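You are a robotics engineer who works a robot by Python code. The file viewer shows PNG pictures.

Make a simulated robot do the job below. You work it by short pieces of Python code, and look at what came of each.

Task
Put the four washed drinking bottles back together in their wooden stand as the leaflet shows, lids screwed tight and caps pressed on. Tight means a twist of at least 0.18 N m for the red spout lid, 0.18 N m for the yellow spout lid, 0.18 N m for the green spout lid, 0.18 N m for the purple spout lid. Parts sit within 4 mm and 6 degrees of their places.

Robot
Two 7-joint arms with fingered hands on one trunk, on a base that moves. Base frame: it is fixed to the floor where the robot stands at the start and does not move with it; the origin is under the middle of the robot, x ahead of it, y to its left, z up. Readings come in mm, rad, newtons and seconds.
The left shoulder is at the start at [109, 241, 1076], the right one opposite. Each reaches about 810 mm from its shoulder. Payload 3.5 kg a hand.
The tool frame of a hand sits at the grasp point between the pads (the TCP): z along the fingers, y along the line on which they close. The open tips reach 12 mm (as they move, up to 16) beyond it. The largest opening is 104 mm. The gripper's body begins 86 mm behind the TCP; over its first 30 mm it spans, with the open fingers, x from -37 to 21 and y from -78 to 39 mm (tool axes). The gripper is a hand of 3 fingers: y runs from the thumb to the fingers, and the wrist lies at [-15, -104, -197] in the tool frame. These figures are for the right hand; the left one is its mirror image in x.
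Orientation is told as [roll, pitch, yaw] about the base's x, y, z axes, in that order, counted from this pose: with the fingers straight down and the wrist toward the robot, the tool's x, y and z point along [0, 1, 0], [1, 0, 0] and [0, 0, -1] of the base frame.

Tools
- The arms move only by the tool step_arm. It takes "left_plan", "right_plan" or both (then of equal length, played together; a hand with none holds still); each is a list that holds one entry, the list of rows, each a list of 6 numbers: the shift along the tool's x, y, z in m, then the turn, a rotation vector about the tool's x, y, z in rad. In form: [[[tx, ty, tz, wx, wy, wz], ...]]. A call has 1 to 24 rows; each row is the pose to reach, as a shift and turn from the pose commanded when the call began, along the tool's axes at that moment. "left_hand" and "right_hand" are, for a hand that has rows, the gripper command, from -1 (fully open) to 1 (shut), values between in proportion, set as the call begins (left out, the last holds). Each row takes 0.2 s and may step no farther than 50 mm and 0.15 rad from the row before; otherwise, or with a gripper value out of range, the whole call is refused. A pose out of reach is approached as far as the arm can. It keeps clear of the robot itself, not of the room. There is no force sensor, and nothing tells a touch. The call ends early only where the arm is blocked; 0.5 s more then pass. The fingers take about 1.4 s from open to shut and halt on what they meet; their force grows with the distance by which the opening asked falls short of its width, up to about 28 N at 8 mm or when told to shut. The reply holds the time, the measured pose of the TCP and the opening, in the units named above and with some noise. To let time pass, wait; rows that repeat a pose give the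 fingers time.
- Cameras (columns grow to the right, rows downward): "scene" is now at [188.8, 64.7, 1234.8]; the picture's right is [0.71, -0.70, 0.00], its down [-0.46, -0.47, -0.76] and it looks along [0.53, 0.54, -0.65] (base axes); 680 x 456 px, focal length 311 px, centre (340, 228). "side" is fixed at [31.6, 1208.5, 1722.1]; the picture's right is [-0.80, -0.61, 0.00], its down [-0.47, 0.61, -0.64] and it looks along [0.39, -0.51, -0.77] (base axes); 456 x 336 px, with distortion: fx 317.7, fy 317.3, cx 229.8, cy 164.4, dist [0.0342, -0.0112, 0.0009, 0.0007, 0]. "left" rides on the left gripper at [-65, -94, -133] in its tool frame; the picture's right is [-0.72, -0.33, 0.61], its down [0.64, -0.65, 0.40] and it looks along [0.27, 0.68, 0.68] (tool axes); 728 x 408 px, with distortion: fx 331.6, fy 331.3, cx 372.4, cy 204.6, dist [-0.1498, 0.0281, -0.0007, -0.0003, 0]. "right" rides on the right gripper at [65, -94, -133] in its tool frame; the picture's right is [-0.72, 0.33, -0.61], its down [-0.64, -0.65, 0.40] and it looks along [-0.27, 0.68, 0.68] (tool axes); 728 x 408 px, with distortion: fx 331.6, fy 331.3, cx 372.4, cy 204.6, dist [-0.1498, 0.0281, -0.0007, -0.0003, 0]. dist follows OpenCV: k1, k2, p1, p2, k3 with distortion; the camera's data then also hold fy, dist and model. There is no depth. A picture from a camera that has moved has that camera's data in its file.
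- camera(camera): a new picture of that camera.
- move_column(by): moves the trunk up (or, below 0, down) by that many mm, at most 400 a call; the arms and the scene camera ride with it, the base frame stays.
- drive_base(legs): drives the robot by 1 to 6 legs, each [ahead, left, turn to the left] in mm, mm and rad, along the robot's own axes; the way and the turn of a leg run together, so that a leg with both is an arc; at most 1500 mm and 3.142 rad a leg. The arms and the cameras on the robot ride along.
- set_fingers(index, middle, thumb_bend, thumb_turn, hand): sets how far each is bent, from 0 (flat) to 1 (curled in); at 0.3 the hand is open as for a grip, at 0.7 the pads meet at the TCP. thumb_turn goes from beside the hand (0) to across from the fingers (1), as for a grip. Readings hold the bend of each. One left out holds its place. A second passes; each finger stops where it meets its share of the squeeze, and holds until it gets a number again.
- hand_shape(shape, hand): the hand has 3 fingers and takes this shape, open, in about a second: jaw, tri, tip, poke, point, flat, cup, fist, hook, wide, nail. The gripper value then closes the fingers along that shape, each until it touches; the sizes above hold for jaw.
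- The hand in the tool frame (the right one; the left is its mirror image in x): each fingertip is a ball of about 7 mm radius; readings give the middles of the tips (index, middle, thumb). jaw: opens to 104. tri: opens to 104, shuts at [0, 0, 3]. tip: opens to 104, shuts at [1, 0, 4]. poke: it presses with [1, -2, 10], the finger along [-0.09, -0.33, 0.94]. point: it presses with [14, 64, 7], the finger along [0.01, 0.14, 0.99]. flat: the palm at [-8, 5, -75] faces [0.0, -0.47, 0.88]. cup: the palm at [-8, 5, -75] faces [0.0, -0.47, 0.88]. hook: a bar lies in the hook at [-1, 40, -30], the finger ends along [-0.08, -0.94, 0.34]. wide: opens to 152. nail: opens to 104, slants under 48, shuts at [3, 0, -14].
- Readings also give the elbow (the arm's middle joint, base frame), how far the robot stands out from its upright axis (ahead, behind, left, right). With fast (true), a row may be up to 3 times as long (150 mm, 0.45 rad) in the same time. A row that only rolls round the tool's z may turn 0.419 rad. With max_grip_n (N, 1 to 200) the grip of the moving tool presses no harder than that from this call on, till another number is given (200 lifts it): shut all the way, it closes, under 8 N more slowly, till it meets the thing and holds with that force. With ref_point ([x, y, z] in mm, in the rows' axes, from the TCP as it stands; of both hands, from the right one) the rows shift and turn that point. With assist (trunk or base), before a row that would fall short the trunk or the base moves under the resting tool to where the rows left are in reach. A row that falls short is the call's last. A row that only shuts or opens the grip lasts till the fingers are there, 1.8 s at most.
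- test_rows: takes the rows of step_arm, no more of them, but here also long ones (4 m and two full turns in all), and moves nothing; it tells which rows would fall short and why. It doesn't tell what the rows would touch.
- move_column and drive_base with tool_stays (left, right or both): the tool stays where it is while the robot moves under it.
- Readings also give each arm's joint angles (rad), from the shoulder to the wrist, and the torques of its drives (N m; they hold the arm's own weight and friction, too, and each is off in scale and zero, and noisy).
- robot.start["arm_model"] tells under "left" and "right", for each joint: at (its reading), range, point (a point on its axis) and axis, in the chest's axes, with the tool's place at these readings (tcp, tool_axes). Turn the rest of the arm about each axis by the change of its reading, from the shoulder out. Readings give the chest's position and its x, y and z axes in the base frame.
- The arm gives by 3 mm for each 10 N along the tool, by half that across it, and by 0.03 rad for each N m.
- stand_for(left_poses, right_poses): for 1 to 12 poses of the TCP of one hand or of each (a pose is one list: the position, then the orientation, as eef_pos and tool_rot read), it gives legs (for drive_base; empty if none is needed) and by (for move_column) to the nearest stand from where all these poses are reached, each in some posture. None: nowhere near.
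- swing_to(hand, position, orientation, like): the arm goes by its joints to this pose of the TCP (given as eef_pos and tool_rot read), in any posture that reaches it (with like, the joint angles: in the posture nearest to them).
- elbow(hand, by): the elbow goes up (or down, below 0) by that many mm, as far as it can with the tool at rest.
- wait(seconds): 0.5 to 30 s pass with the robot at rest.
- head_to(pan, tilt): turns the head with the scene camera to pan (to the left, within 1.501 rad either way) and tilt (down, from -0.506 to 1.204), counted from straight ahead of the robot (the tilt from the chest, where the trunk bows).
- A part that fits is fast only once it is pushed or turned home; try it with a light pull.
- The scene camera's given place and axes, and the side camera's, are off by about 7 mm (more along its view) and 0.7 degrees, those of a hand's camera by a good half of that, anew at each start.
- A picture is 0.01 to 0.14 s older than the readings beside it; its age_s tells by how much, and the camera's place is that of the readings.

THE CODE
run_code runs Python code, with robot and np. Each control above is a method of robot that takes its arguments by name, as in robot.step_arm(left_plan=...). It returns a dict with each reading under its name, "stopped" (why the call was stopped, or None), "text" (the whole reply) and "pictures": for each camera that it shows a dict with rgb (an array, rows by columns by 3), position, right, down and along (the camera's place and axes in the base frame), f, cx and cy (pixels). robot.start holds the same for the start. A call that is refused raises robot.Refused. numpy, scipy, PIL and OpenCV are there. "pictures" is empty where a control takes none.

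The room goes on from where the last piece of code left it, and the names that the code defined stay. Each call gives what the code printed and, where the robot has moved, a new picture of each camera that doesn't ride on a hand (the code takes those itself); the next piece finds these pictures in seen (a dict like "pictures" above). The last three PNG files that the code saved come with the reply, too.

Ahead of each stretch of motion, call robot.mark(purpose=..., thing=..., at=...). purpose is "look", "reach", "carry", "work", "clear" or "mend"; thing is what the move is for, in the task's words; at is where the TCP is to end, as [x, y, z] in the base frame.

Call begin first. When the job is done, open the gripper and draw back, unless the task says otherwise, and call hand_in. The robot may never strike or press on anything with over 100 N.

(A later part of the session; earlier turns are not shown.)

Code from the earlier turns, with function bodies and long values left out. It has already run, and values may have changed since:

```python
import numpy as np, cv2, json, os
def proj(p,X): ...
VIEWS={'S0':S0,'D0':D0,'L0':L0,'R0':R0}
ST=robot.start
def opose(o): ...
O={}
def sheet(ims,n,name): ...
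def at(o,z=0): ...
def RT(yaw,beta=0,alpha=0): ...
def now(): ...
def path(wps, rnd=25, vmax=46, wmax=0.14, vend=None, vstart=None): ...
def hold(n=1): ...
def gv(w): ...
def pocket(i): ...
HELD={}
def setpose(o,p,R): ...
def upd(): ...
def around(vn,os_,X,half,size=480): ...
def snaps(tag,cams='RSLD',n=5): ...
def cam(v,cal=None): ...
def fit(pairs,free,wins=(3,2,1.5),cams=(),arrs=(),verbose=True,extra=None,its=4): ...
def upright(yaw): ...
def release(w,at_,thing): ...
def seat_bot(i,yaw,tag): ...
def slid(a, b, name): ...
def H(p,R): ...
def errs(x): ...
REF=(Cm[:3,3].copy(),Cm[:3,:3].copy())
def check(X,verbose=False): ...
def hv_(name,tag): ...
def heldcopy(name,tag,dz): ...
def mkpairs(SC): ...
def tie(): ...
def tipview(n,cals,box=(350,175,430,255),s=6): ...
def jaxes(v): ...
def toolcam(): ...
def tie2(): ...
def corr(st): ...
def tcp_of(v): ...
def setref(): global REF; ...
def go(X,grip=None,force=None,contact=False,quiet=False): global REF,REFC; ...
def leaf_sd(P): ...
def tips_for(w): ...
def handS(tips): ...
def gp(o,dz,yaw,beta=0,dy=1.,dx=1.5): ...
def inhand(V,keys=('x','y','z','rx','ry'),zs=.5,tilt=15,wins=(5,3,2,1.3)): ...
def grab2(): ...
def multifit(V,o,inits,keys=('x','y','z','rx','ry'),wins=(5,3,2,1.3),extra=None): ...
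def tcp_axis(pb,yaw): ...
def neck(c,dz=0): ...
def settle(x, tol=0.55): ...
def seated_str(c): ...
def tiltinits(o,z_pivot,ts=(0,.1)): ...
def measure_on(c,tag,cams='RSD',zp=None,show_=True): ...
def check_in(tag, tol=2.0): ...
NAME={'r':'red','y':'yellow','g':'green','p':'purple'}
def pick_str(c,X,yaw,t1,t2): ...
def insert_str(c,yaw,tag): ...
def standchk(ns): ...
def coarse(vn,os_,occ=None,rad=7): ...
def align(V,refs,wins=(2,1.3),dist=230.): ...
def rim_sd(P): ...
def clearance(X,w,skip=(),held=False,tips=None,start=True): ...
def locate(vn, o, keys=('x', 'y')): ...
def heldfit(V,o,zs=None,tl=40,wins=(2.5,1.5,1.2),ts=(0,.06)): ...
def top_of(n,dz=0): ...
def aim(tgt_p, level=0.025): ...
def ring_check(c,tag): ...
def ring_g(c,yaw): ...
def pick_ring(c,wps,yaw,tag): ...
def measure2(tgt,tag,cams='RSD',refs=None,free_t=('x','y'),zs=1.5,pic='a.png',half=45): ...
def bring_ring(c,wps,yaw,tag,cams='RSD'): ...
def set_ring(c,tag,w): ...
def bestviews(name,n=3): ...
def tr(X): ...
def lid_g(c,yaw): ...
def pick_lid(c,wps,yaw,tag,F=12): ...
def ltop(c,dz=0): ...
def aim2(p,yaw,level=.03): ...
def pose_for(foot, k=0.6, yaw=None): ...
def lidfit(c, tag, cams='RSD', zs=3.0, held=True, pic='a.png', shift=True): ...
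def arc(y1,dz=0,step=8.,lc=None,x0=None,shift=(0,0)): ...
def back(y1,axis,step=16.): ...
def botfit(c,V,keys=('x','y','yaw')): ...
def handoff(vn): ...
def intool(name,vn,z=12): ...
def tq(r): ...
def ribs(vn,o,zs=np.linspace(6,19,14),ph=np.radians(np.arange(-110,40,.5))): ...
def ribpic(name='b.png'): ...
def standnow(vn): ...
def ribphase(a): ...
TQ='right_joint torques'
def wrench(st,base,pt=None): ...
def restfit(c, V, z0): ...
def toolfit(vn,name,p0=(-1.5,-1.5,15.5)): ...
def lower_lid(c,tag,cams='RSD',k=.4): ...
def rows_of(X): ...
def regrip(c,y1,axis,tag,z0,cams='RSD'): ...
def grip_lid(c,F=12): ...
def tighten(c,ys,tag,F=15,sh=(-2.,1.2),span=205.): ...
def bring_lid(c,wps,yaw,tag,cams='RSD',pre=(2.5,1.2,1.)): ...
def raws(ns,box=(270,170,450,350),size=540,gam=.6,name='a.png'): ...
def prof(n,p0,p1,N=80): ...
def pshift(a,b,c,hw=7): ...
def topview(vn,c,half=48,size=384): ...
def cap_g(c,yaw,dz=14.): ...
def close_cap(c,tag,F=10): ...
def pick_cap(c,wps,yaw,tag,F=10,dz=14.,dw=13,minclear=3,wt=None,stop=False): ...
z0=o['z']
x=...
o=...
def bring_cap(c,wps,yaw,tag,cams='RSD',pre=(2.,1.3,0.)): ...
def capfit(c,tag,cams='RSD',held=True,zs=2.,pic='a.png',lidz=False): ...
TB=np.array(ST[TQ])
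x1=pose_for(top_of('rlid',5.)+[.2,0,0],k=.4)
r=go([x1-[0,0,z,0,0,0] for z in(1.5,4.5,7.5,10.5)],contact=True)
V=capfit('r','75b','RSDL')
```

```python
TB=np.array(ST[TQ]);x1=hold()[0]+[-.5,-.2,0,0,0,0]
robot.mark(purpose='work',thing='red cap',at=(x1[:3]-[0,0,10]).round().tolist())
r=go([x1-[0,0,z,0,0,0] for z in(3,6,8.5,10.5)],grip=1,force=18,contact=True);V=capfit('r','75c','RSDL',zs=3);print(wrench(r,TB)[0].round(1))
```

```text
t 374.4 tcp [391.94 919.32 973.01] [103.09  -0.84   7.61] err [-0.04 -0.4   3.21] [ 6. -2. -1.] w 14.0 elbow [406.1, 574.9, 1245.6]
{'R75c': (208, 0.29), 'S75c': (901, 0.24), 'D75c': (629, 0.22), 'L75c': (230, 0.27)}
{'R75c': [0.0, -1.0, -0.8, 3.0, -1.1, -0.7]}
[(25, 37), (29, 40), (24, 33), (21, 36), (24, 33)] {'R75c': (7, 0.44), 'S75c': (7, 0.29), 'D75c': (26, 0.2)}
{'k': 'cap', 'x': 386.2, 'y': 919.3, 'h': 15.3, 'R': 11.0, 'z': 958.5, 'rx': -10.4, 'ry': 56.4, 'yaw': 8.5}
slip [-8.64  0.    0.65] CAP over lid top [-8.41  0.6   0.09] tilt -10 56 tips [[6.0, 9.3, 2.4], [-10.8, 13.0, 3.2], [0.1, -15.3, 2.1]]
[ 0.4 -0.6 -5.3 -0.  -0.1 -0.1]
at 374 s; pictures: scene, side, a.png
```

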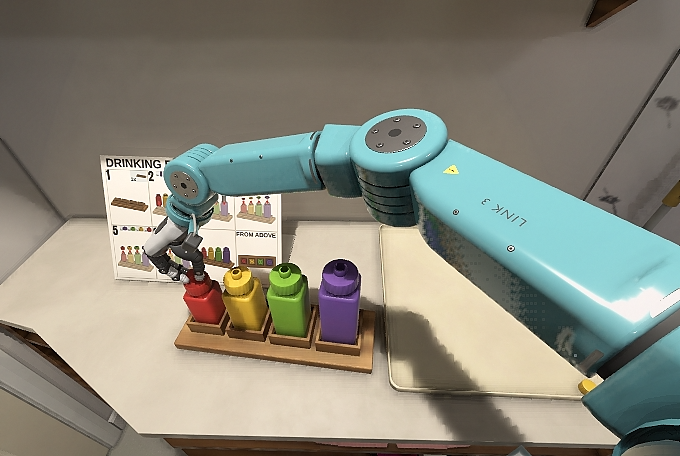

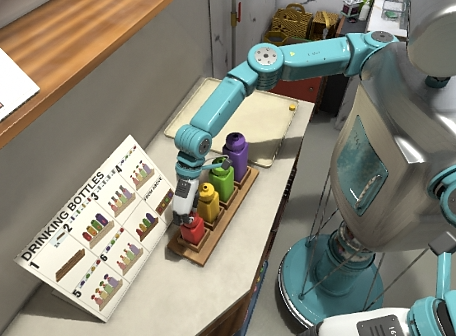

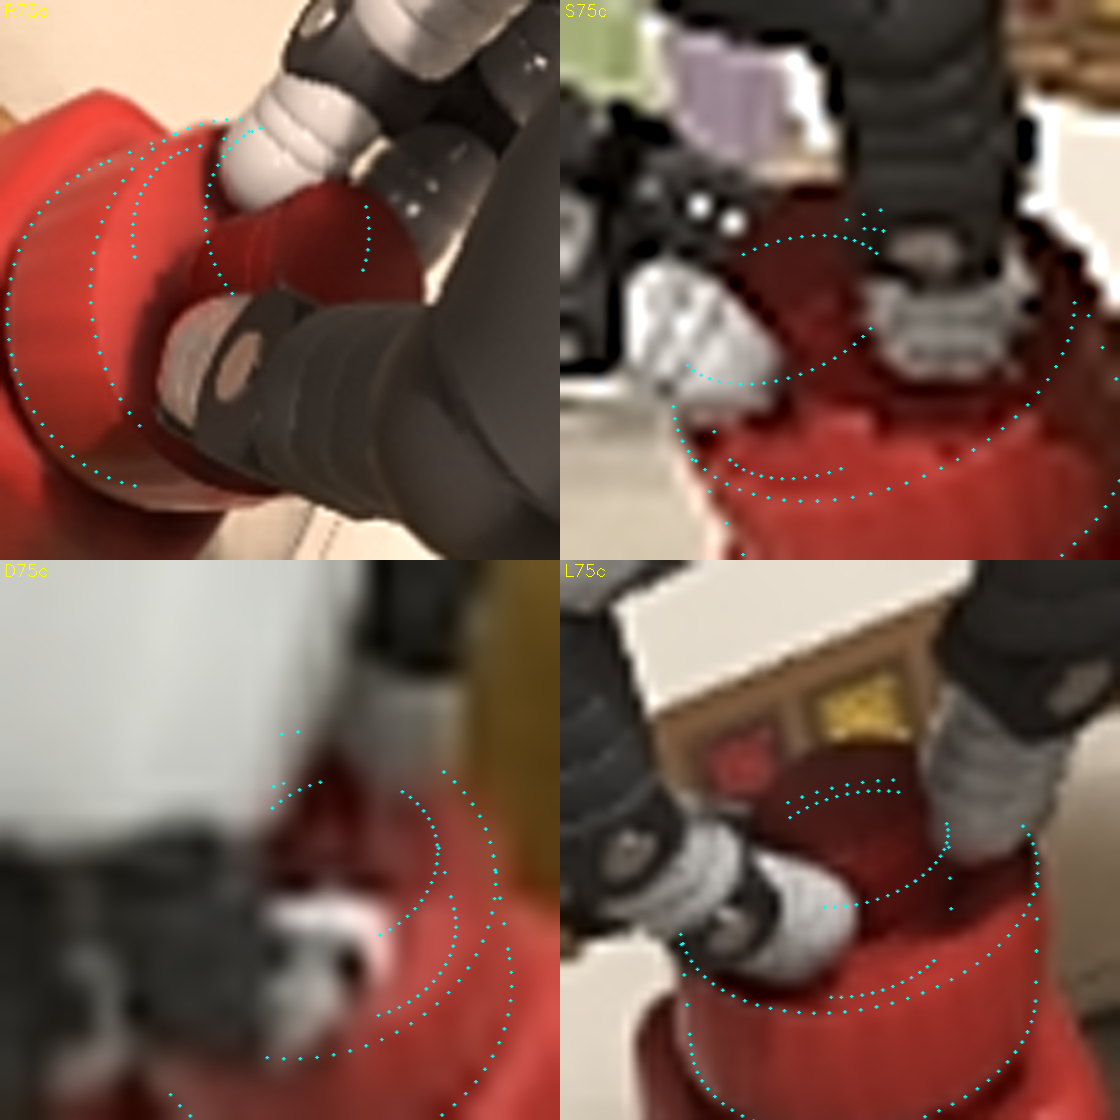

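```python
def capseat(c,V,zs=(0,1.5,3,4.5),pic='a.png',keys='xyz'):
    o=O[c+'cap'];b=O[c+'lid'];res=[]
    for z in zs:
        x=dict(o);setpose(x,at(b,23+z),upright(0));occ=[x]+[y for y in O.values() if y is not o and y is not b]
        M,r0,sd=fit([(n,x,occ) for n in V],[(x,k) for k in keys],wins=(2,1.3),verbose=False,its=3,extra=lambda:(at(x)-at(b))[:2]/.8);rr_=np.concatenate(r0);res.append((np.sum(np.exp(-(rr_/.5)**2)),x))
    print([(round(s),(at(x)-at(b,23)).round(1).tolist()) for s,x in res]);o.update(max(res,key=lambda a:a[0])[1]);print('CAP over lid top',at(o)-at(b,23))
    if pic: sheet([around(n,[o,b],at(b,30),32,560) for n in V],3 if len(V)==3 else 2,pic)
capseat('r',['R75b','S75b','D75b','L75b'],zs=(4,5.5,7),pic=None)
capseat('r',['R75c','S75c','D75c','L75c']);grab2();print(HELD['p'])
raws(['R75a','R75b','R75c'],box=(300,200,420,320),name='b.png')
```

```text
[(43, [0.2, -0.1, 5.6]), (62, [0.5, -0.1, 6.3]), (63, [0.4, -0.1, 6.6])]
CAP over lid top [ 0.44 -0.07  6.63]
[(54, [-0.0, 0.2, 1.9]), (54, [0.1, 0.2, 1.9]), (52, [0.1, 0.3, 1.8]), (56, [0.4, 0.5, 1.8])]
CAP over lid top [0.39 0.47 1.77]
[-2.77  0.91 12.85]
at 374 s; pictures: a.png, b.png
```

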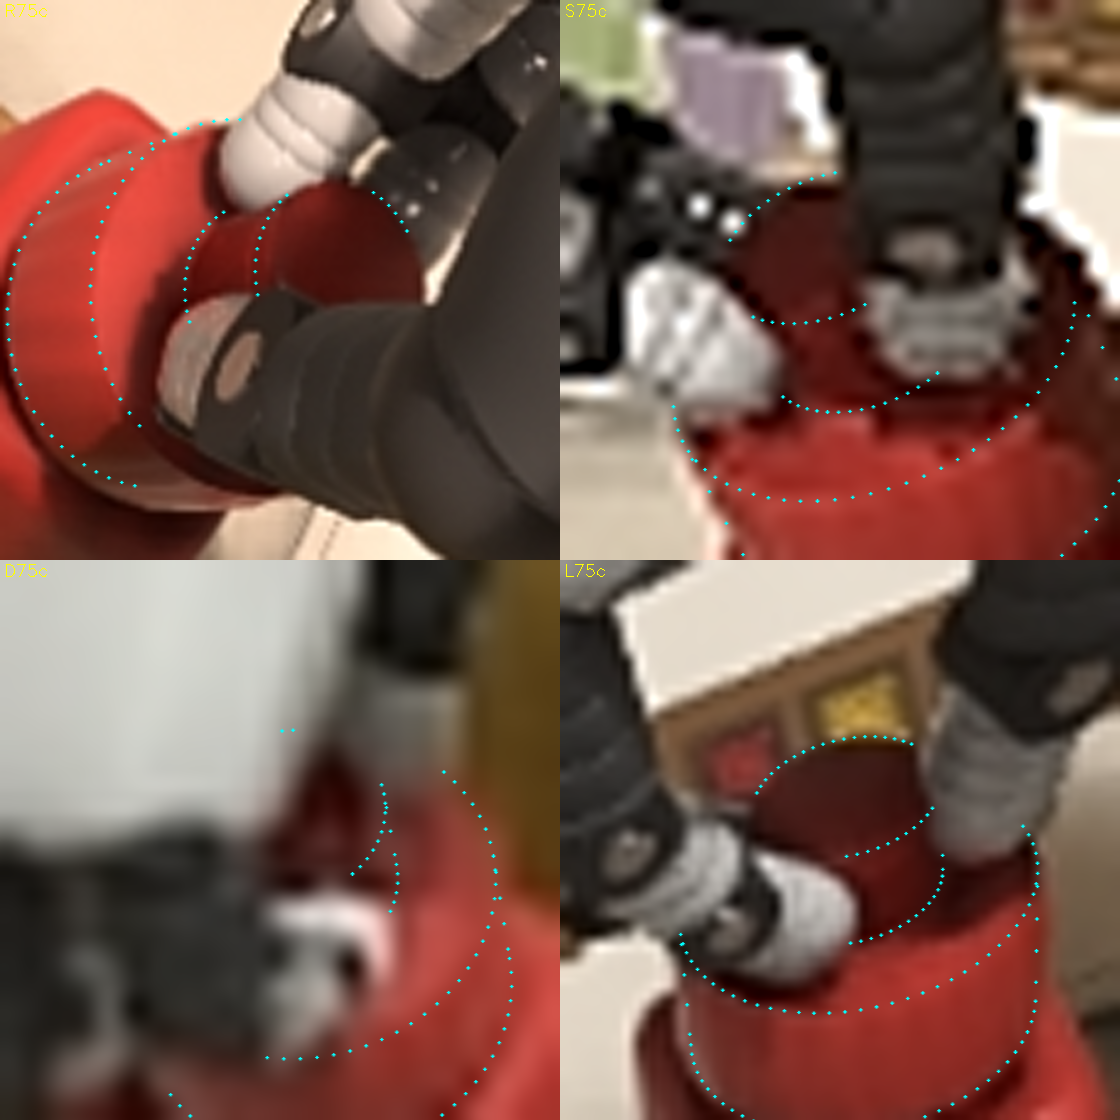

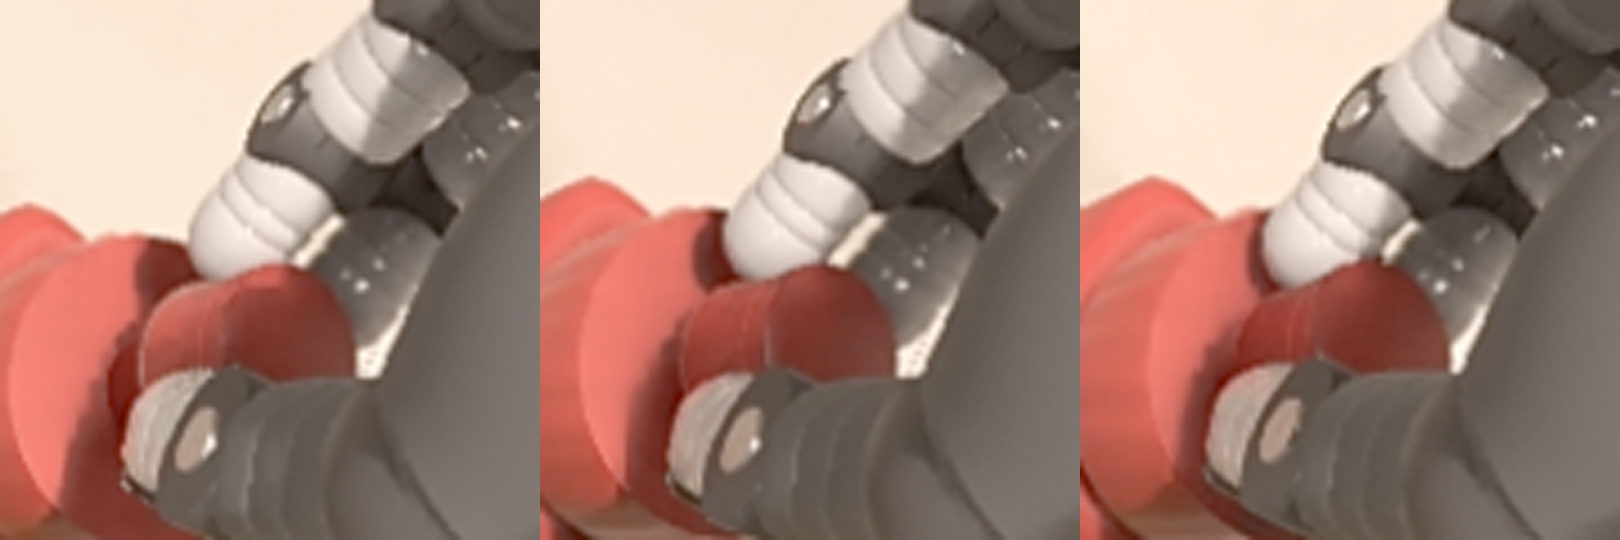

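```python
def capsee(c,tag,cams='RSD',zs=(0,1.5,3),lidz=False,pic='a.png'):
    V=snaps(tag,cams);o=O[c+'cap'];b=O[c+'lid']
    refs=[x for n,x in O.items() if x is not o and (n=='stand' or at(x)[2]>820) and n[1:] not in('ring','str') and not(lidz and n in(c+'lid',c+'bot'))]
    align(V,refs,dist=190.)
    if lidz:
        b0=at(b);best=[]
        for dz in lidz:
            x=dict(b);x['z']+=dz;oc=dict(o);setpose(oc,at(x,24),upright(0));occ=[x,oc]+[y for y in O.values() if y is not o and y is not b]
            M,r0,sd=fit([(n,x,occ) for n in V],[(x,k) for k in'xyz'],wins=(2.5,1.5,1.2),verbose=False,its=3);rr_=np.concatenate(r0);best.append((np.sum(np.exp(-(rr_/.5)**2)),x))
        print([(round(s),round(float(x['z']-b0[2]),1)) for s,x in best]);b.update(max(best,key=lambda a:a[0])[1]);print('LID moved',at(b)-b0)
    capseat(c,V,zs,pic);return V
print(ST['t'],hold()[0],now()[0]);x1=hold()[0]
robot.mark(purpose='work',thing='red cap',at=(x1[:3]-[0,0,5]).round().tolist())
r=go([x1-[0,0,z,0,0,0] for z in(1.5,3.5,5)],grip=1,force=26,contact=True);print(wrench(r,TB)[0].round(1),r['right_fingertips']);V=capsee('r','75d','RSDL')
raws(['R75b','R75c','R75d'],box=(300,200,420,320),name='b.png')
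```

```text
374.4 [391.99 919.72 969.8  103.14  -0.62   7.93] [391.94 919.32 973.01]
t 375.2 tcp [392.84 920.03 971.14] [103.03  -0.93   7.45] err [0.85 0.31 6.34] [ 9. -3. -2.] w 11.0 elbow [407.0, 576.0, 1244.3]
[ -0.1   0.8 -11.4  -0.   -0.    0.1] [[8.1, 6.5, 3.0], [-9.6, 12.6, 3.3], [0.1, -15.3, 2.1]]
{'R75d': (208, 0.29), 'S75d': (904, 0.24), 'D75d': (636, 0.22), 'L75d': (232, 0.25)}
{'R75d': [-0.4, -1.1, -1.0, 4.3, -1.0, 0.7]}
[(53, [-0.1, 0.3, 1.7]), (50, [0.2, 0.3, 1.7]), (50, [0.3, 0.4, 1.6])]
CAP over lid top [-0.11  0.28  1.74]
at 375 s; pictures: scene, side, a.png, b.png
```

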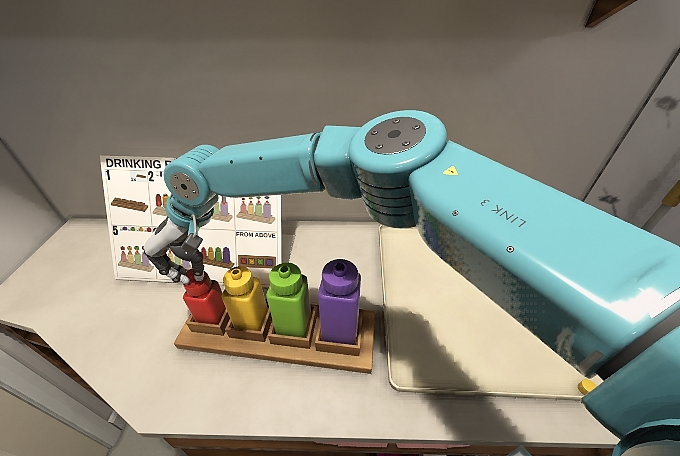

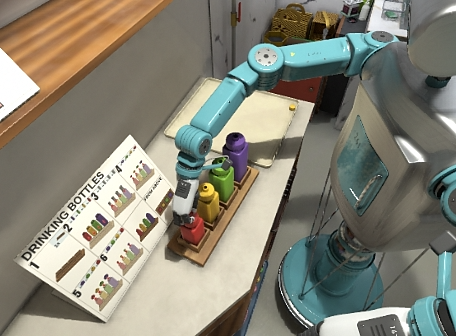

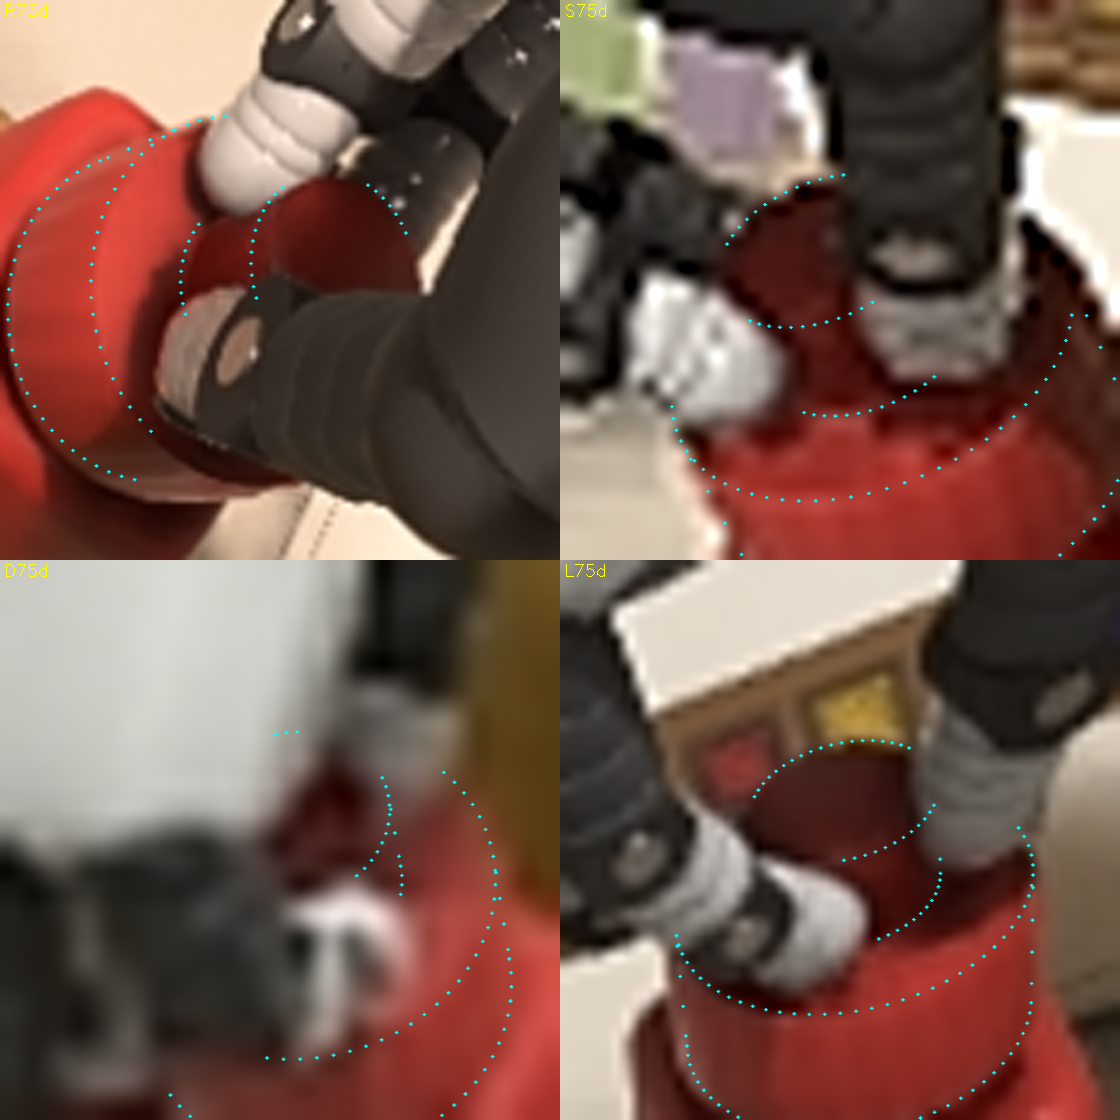

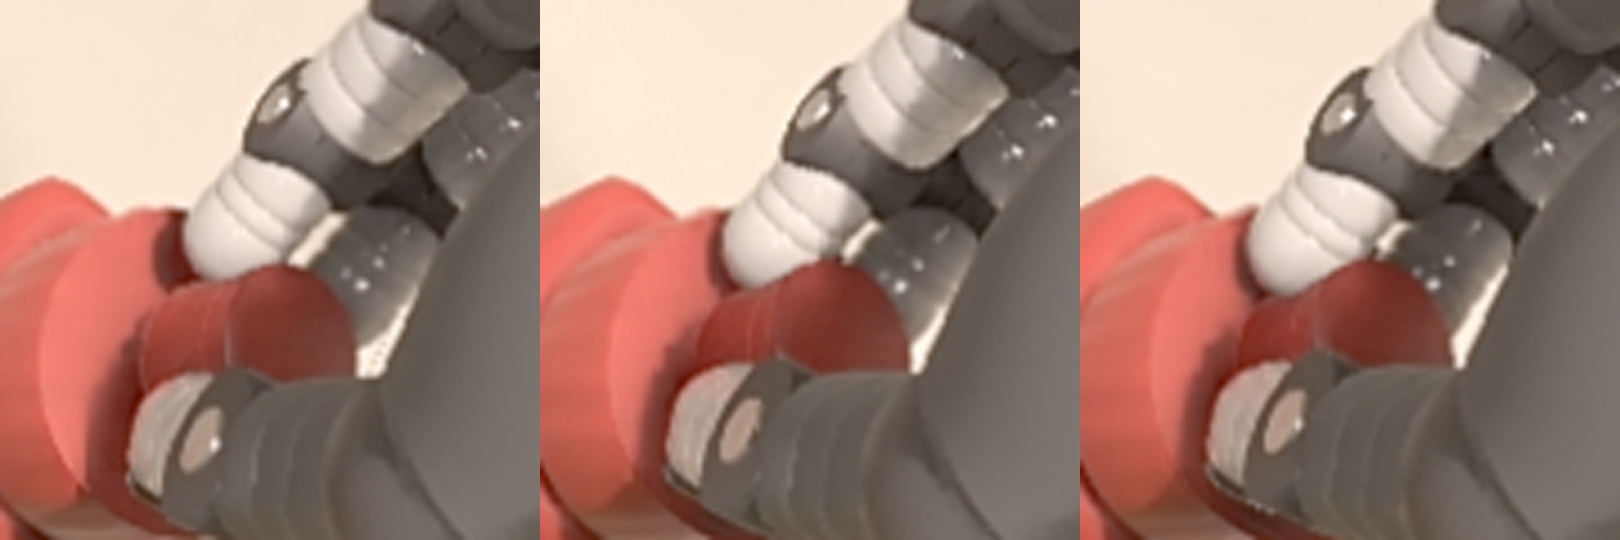

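```python
x1=hold()[0];L0=dict(O['rlid'])
robot.mark(purpose='work',thing='red cap',at=(x1[:3]+[0,0,12]).round().tolist())
r=go([x1+[0,0,z,0,0,0] for z in(3.5,7,10,12)],grip=1,force=12,contact=True);print(wrench(r,TB)[0].round(1),r['right_fingertips']);V=capsee('r','75e','RSDL',zs=(1.5,3.5,5.5),lidz=(0,2,4))
raws(['L75b','L75d','L75e'],box=tuple(int(v) for v in np.r_[np.ravel(proj(cam('L75e'),at(L0,15)))-45,np.ravel(proj(cam('L75e'),at(L0,15)))-45+90]),name='b.png')
```

```text
t 376.5 tcp [391.81 919.05 976.93] [103.01  -0.6    7.84] err [-0.16 -0.67  0.13] [ 1.  1. -2.] w 13.3 elbow [407.1, 575.6, 1251.3]
[-0.1 -1.5  2.1  0.   0.  -0. ] [[5.7, 9.3, 3.2], [-9.4, 12.9, 3.8], [1.4, -15.5, 2.0]]
{'R75e': (151, 0.25), 'S75e': (807, 0.22), 'D75e': (548, 0.2), 'L75e': (129, 0.18)}
{'R75e': [-0.3, 0.3, -0.7, 2.5, -0.6, -1.2]}
[(129, 0.2), (122, 0.3), (108, 0.5)]
LID moved [ 0.67 -1.73  0.24]
[(39, [-0.3, 0.2, 4.7]), (57, [-0.2, 0.3, 5.3]), (56, [0.2, 0.3, 5.3])]
CAP over lid top [-0.2   0.31  5.35]
at 376 s; pictures: scene, side, a.png, b.png
```

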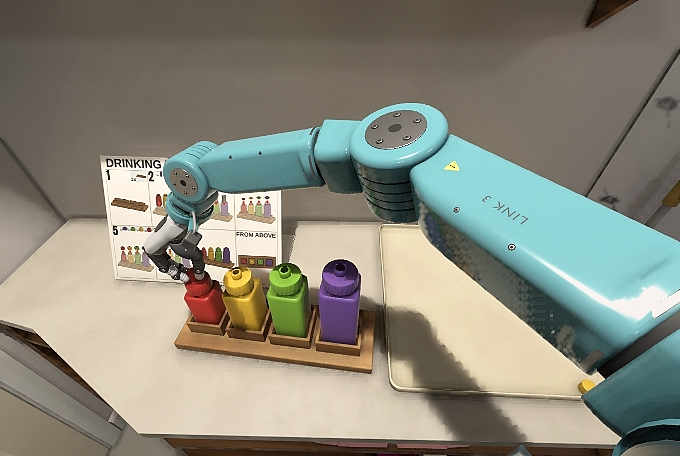

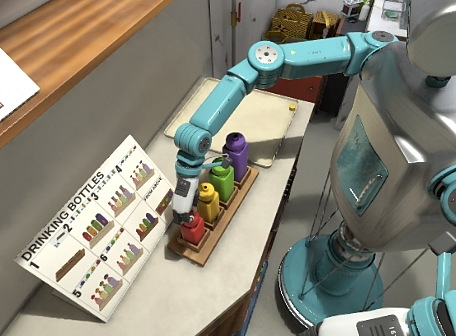

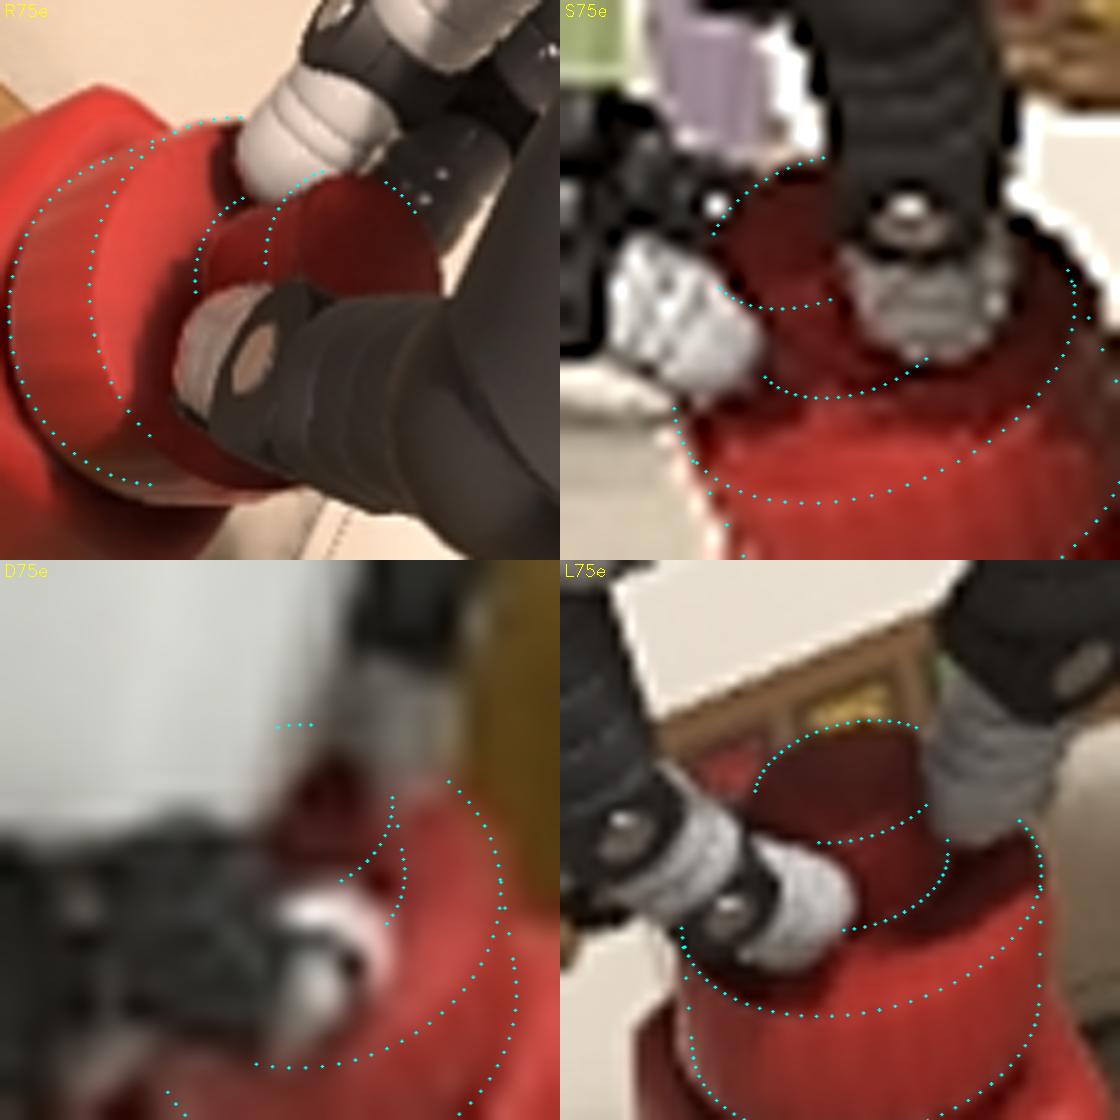

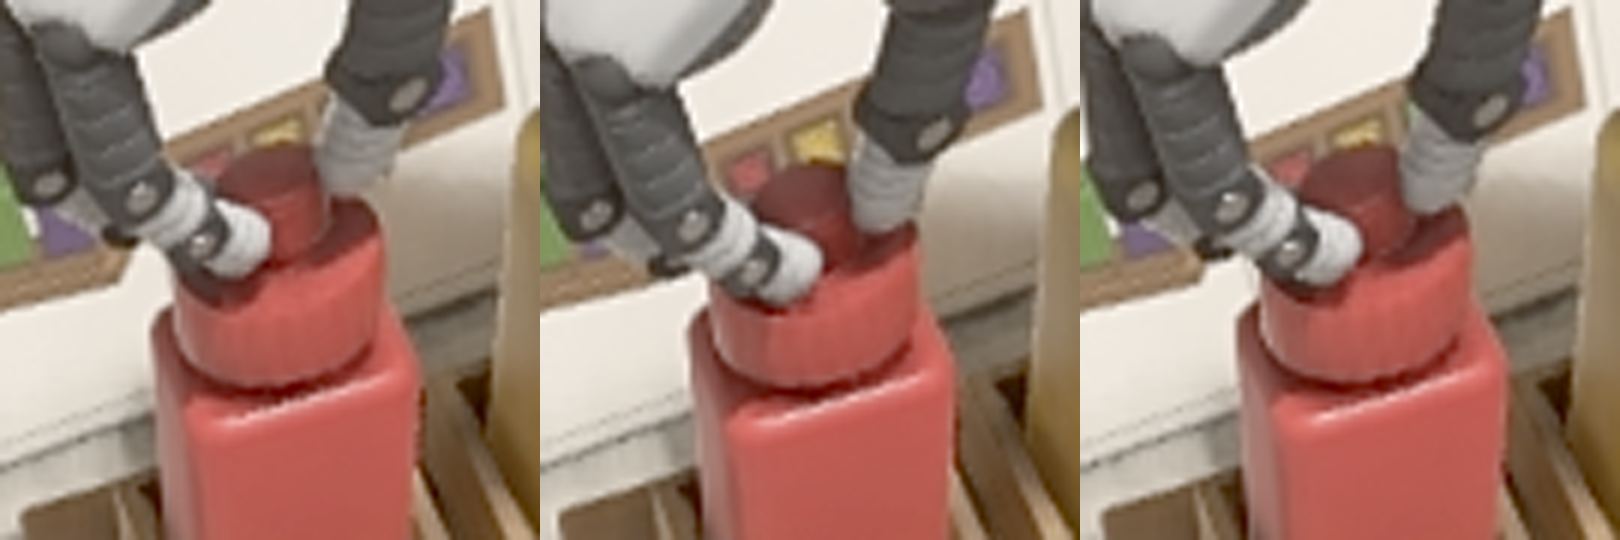

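```python
grab2();x1=hold()[0]+[0,.8,0,0,0,0]
robot.mark(purpose='mend',thing='red cap',at=(x1[:3]+[0,0,9]).round().tolist())
r=go([x1+[0,0,z,0,0,0] for z in(4,8.5)],contact=True);O['rlid'].update(L0);HELD.pop('Dm',None) if 0 else None
V=measure2('rlid','75f','RSDL',half=32)
```

```text
t 377.3 tcp [391.28 920.85 986.18] [103.11  -0.69   7.82] err [-0.65  0.31  0.88] [ 2. -1. -1.] w 13.0 elbow [408.5, 572.8, 1254.5]
{'R75f': (213, 0.31), 'S75f': (907, 0.24), 'D75f': (676, 0.25), 'L75f': (240, 0.31)}
{'R75f': [-0.3, -0.0, -1.1, 1.0, -1.0, -1.3]}
target moved [ 0.15 -0.8   0.  ]
[(62, 96), (62, 98), (58, 94), (57, 92), (62, 97)] {'R75f': (14, 0.15), 'S75f': (30, 0.26), 'D75f': (15, 0.38), 'L75f': (37, 0.29)}
{'k': 'cap', 'x': 395.7, 'y': 919.8, 'h': 15.3, 'R': 11.0, 'z': 971.8, 'rx': 0.3, 'ry': -4.6, 'yaw': 0.0}
hand off [ 1.02 -1.17 -1.05] slip [ 0.11  1.79 -0.46] OFF [0.93 1.82 1.34] tilt 0 -5
at 377 s; pictures: scene, side, a.png
```

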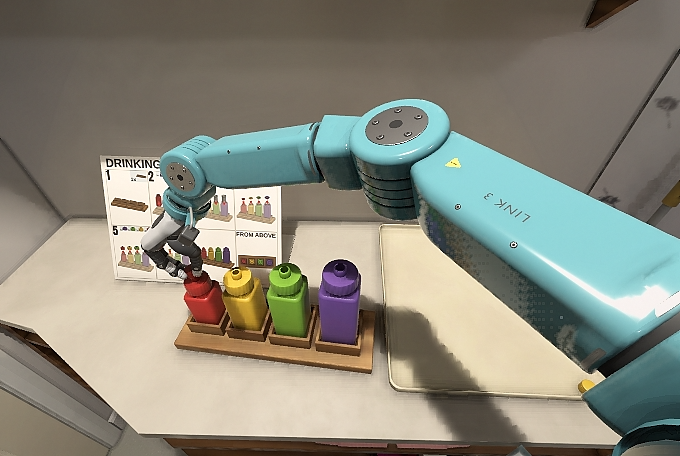

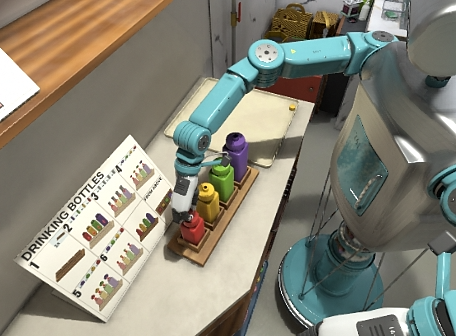

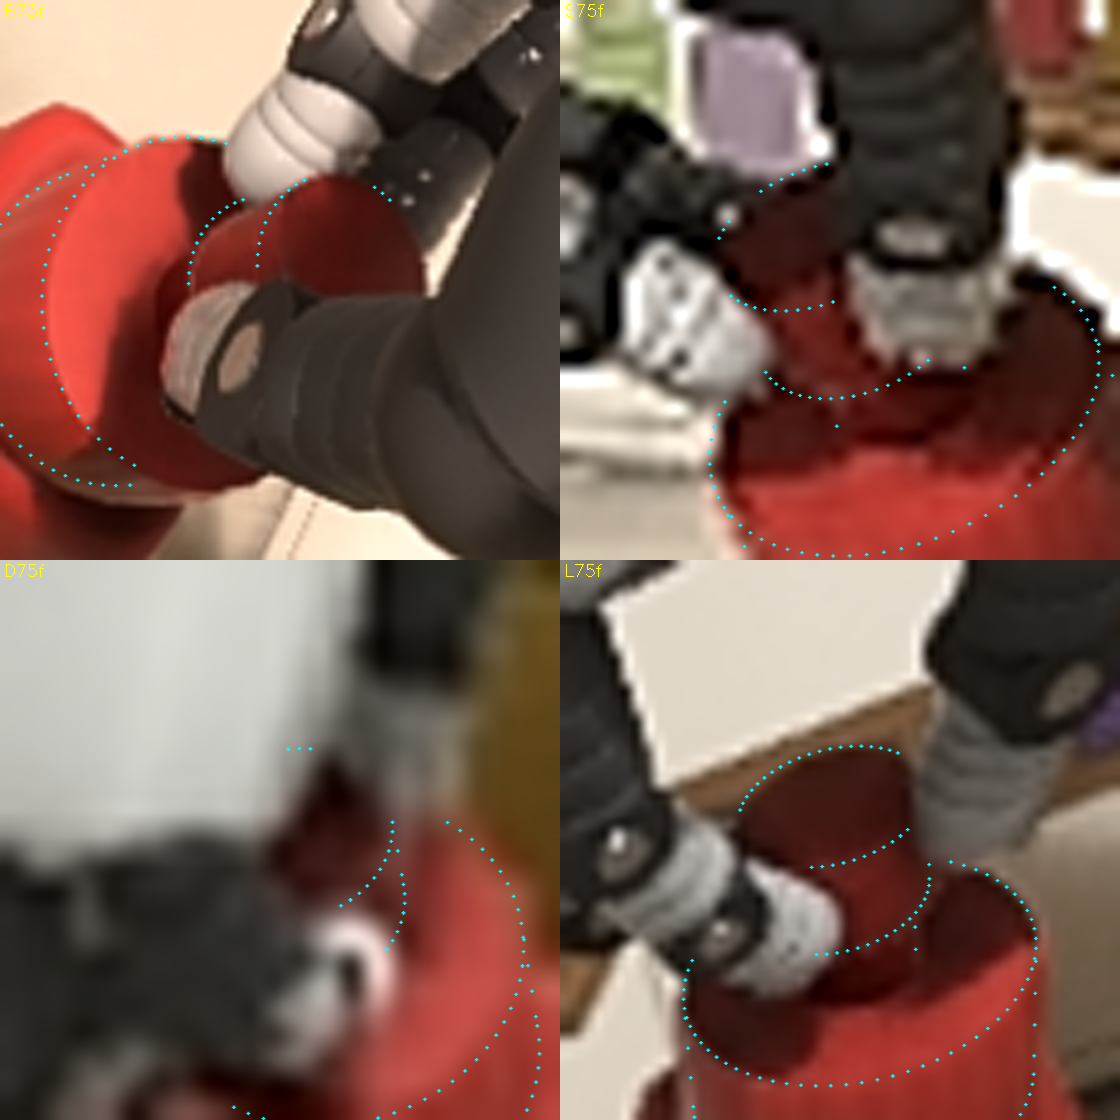

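```python
x1=hold()[0]+[-.7,-1.2,0,0,0,0]
robot.mark(purpose='mend',thing='red cap',at=(x1[:3]-[0,0,12]).round().tolist())
r=go([x1-[0,0,z,0,0,0] for z in(0,3,7.5,11.3)],contact=True)
r=release(34,REF[0]+[0,0,20],'red cap');V=capsee('r','75g','RSDL',lidz=(0,))
p,R=handoff(V[0]);print('hand off',p-now()[0],'cap top in tool',R.T@(top_of('rcap')-p))
```

```text
t 378.5 tcp [391.01 919.1  973.19] [102.98  -0.61   7.73] err [-0.28 -0.21 -0.81] [ 3.  1. -3.] w 13.1 elbow [406.5, 575.6, 1249.4]
t 379.8 tcp [391.   918.77 972.54] [102.98  -0.59   7.82] err [-0.28 -0.54 -1.45] [ 2.  1. -3.] w 35.3 elbow [406.5, 575.6, 1249.4]
{'R75g': (153, 0.27), 'S75g': (806, 0.22), 'D75g': (537, 0.2), 'L75g': (129, 0.19)}
{'R75g': [0.1, 0.3, -1.0, 3.4, -0.6, -0.5]}
[(141, -0.5)]
LID moved [ 0.07 -0.37 -0.5 ]
[(104, [1.1, 0.3, 1.6]), (101, [1.0, 0.3, 1.7]), (96, [0.8, 0.4, 2.0])]
CAP over lid top [1.11 0.32 1.56]
hand off [-0.37 -0.38  0.73] cap top in tool [-5.07 -1.87 -1.22]
at 380 s; pictures: scene, side, a.png
```

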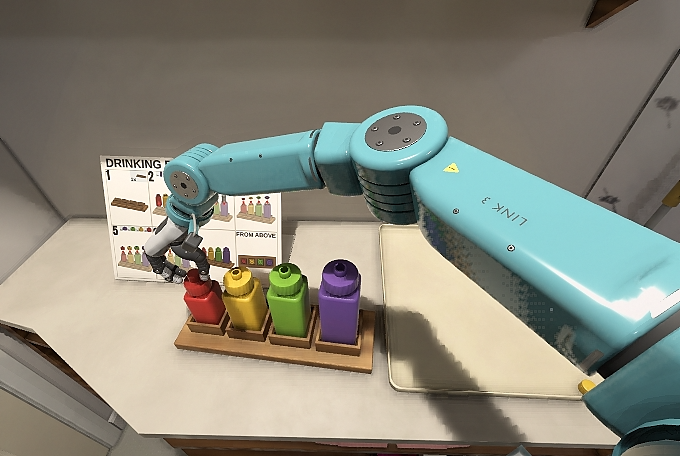

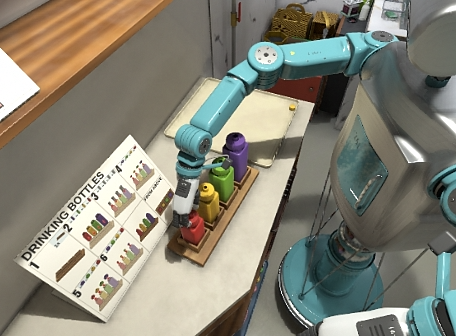

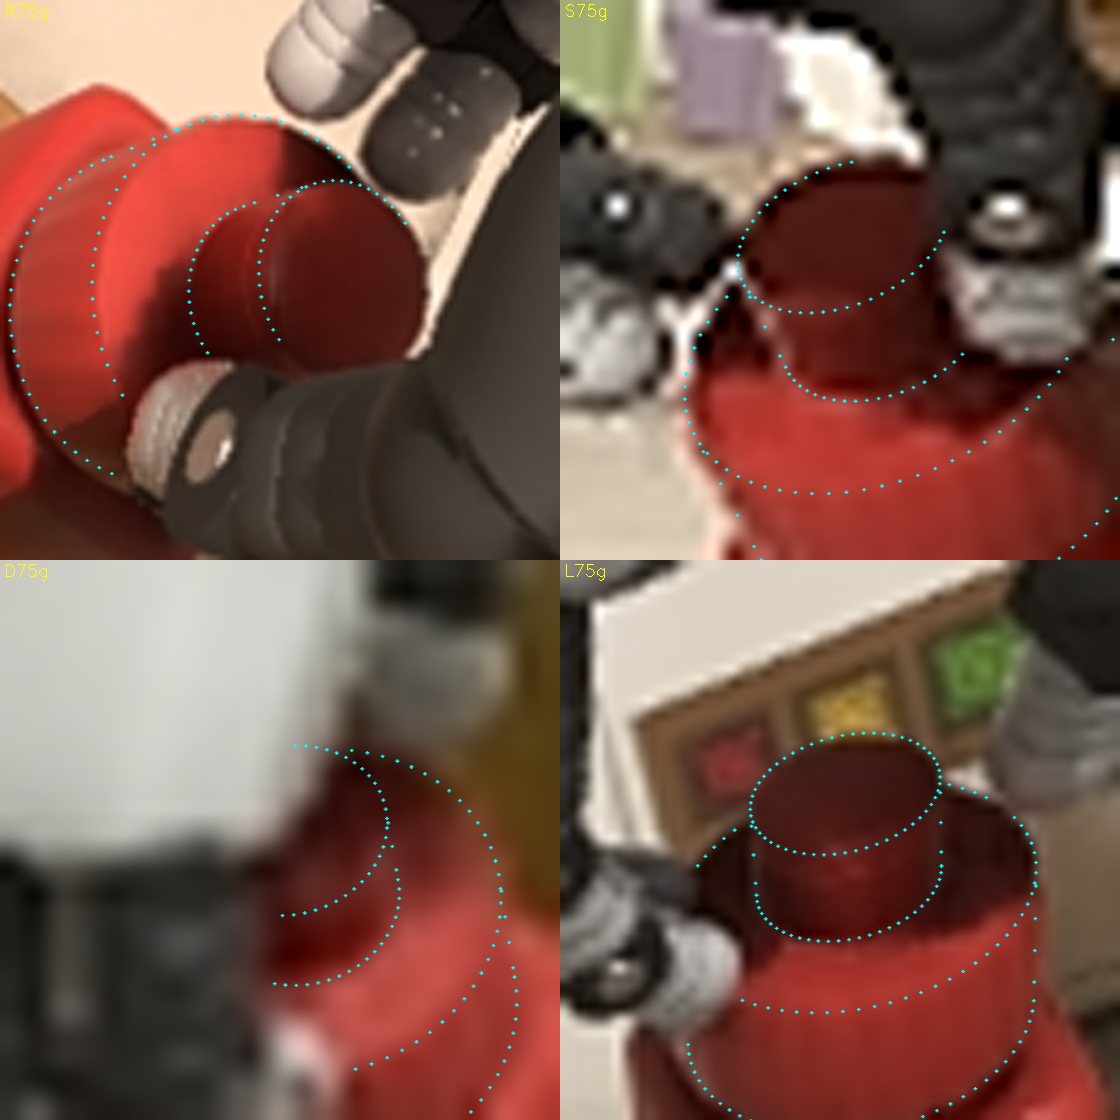

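```python
def over_cap(c,vn,yaw=None,purpose='work'):
    o=O[c+'cap'];x0=hold()[0];yaw=yaw or x0[3];off=handoff(vn)[0]-now()[0];tp=top_of(c+'cap');tp[:2]=.5*(tp[:2]+at(O[c+'lid'])[:2])
    xp=np.r_[tp-off-RT(yaw)@np.array([.5,.5,11.]),yaw,0,0]
    robot.mark(purpose=purpose,thing=NAME[c]+' cap',at=xp[:3].round().tolist())
    xa=x0.copy();xa[2]+=10;xa[3:]=.5*(x0[3:]+xp[3:]);go([xa,xp+[0,0,7,0,0,0]],contact=True)
    r=go([xp+[0,0,z,0,0,0] for z in(7,5.5,3.5)],grip=1,force=26,contact=True);print(r['right_fingertips']);return xp
XP=over_cap('r','R75g');TB=np.array(ST[TQ]);V=capsee('r','75h','RSDL');p,R=handoff(V[0]);print('cap top in tool',R.T@(top_of('rcap')-p))
```

```text
t 380.7 tcp [397.03 918.46 992.95] [103.01   0.12  -0.05] err [0.66 0.7  0.68] [ 0.  2. -2.] w 35.6 elbow [434.4, 547.4, 1255.5]
t 383.2 tcp [397.25 918.22 989.08] [102.9    0.16  -0.03] err [0.88 0.49 0.52] [-0.  3. -4.] w 0.0 elbow [434.9, 546.8, 1249.2]
[[6.4, 2.9, 3.0], [-10.7, 1.2, 3.2], [0.3, -4.6, 2.3]]
{'R75h': (196, 0.34), 'S75h': (906, 0.24), 'D75h': (729, 0.25), 'L75h': (241, 0.25)}
{'R75h': [-0.8, 0.0, -0.9, 3.9, -3.0, 0.0]}
[(118, [0.7, -0.0, 2.0]), (114, [0.7, -0.0, 2.0]), (106, [0.6, 0.1, 2.3])]
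CAP over lid top [ 0.65 -0.01  1.96]
cap top in tool [ 0.18  0.26 13.88]
at 383 s; pictures: scene, side, a.png
```

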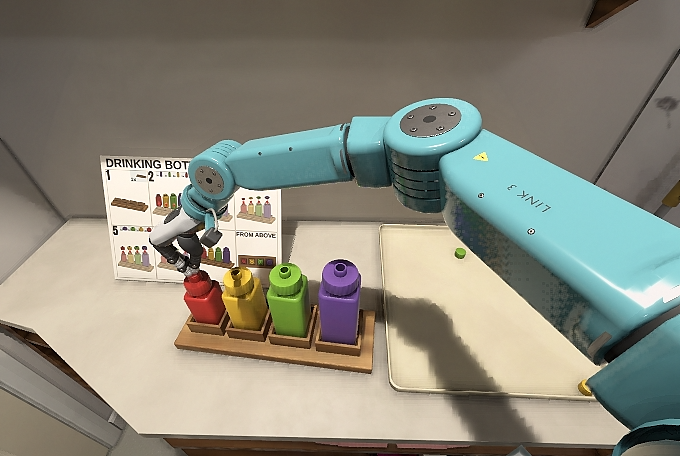

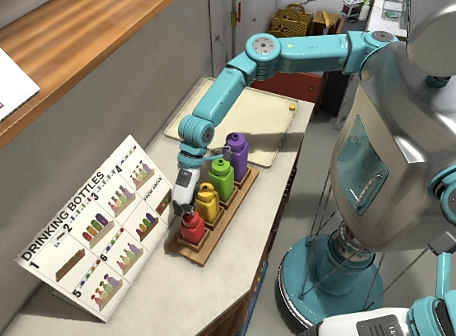

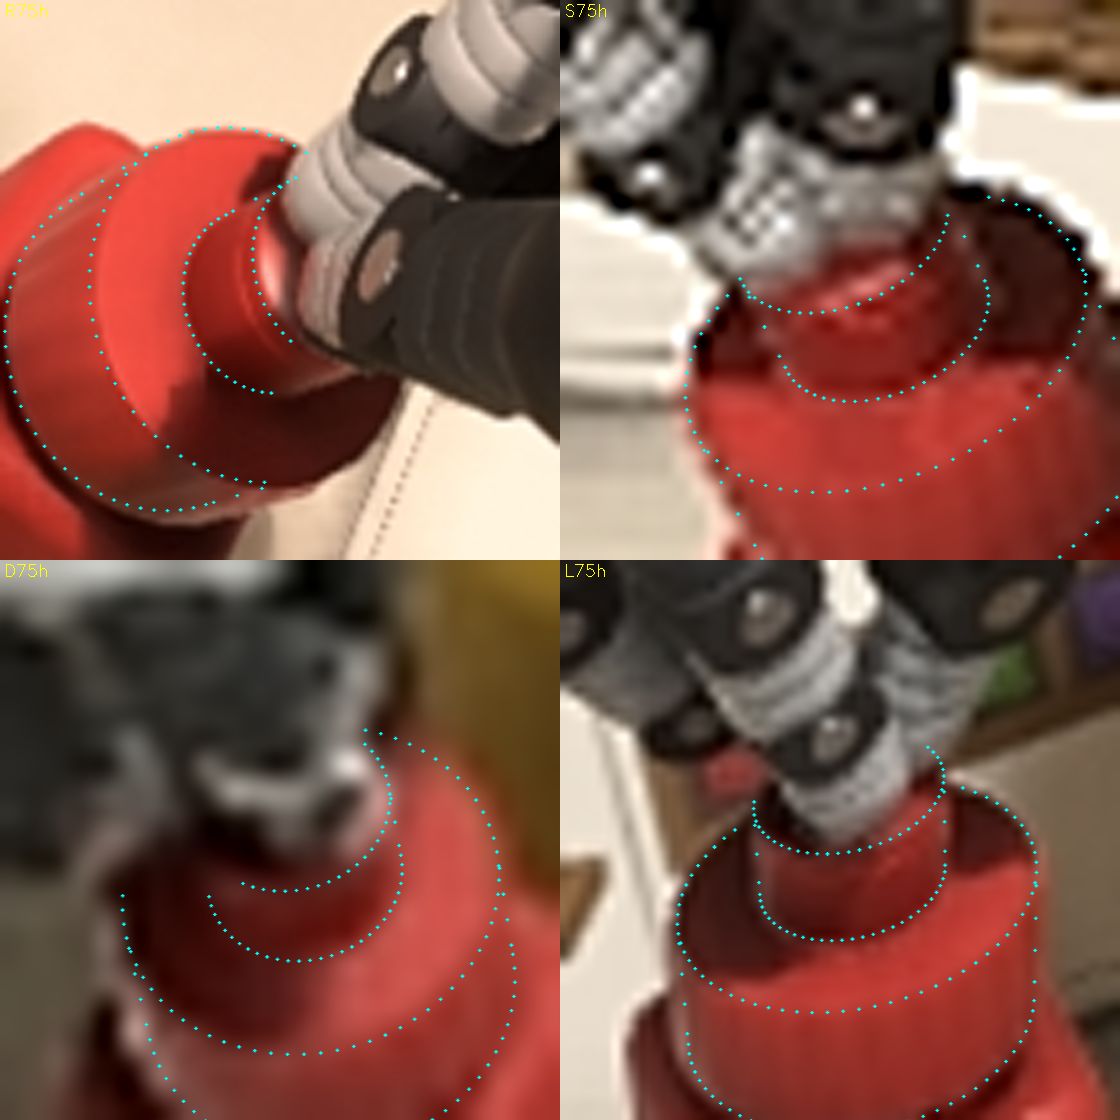

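```python
x1=hold()[0];x1[:3]+=REF[1]@np.array([.7,.3,0])
r=go([x1-[0,0,z,0,0,0] for z in(3,7,10.5,13)],contact=True);print(wrench(r,TB)[0].round(1),np.round(np.array(r[TQ])-TB,2),r['right_fingertips']);V=capsee('r','75i','RSDL',zs=(0,1,2),lidz=(0,))
raws(['R75h','R75i'],box=(290,205,410,325),name='b.png')
```

```text
t 384.3 tcp [395.52 919.37 987.27] [102.85  -0.04  -0.73] err [-0.12  1.51 11.72] [13.  2. -5.] w 0.0 elbow [431.9, 548.5, 1248.0]
[ -0.6   0.6 -15.   -0.    0.    0.2] [-8.32 -0.9  -4.98  0.86 -0.29 -1.48 -0.21] [[5.8, 1.4, 3.0], [-9.9, 1.2, 3.1], [-1.3, -1.8, 0.8]]
{'R75i': (119, 0.26), 'S75i': (808, 0.23), 'D75i': (605, 0.24), 'L75i': (140, 0.23)}
{'R75i': [-0.5, 1.0, -1.1, 2.6, -0.9, 0.8]}
[(184, 0.2)]
LID moved [ 0.06 -0.16  0.23]
[(126, [0.5, 0.3, 0.3]), (127, [0.5, 0.3, 0.3]), (122, [0.4, 0.4, 0.5])]
CAP over lid top [0.46 0.32 0.32]
at 384 s; pictures: scene, side, a.png, b.png
```

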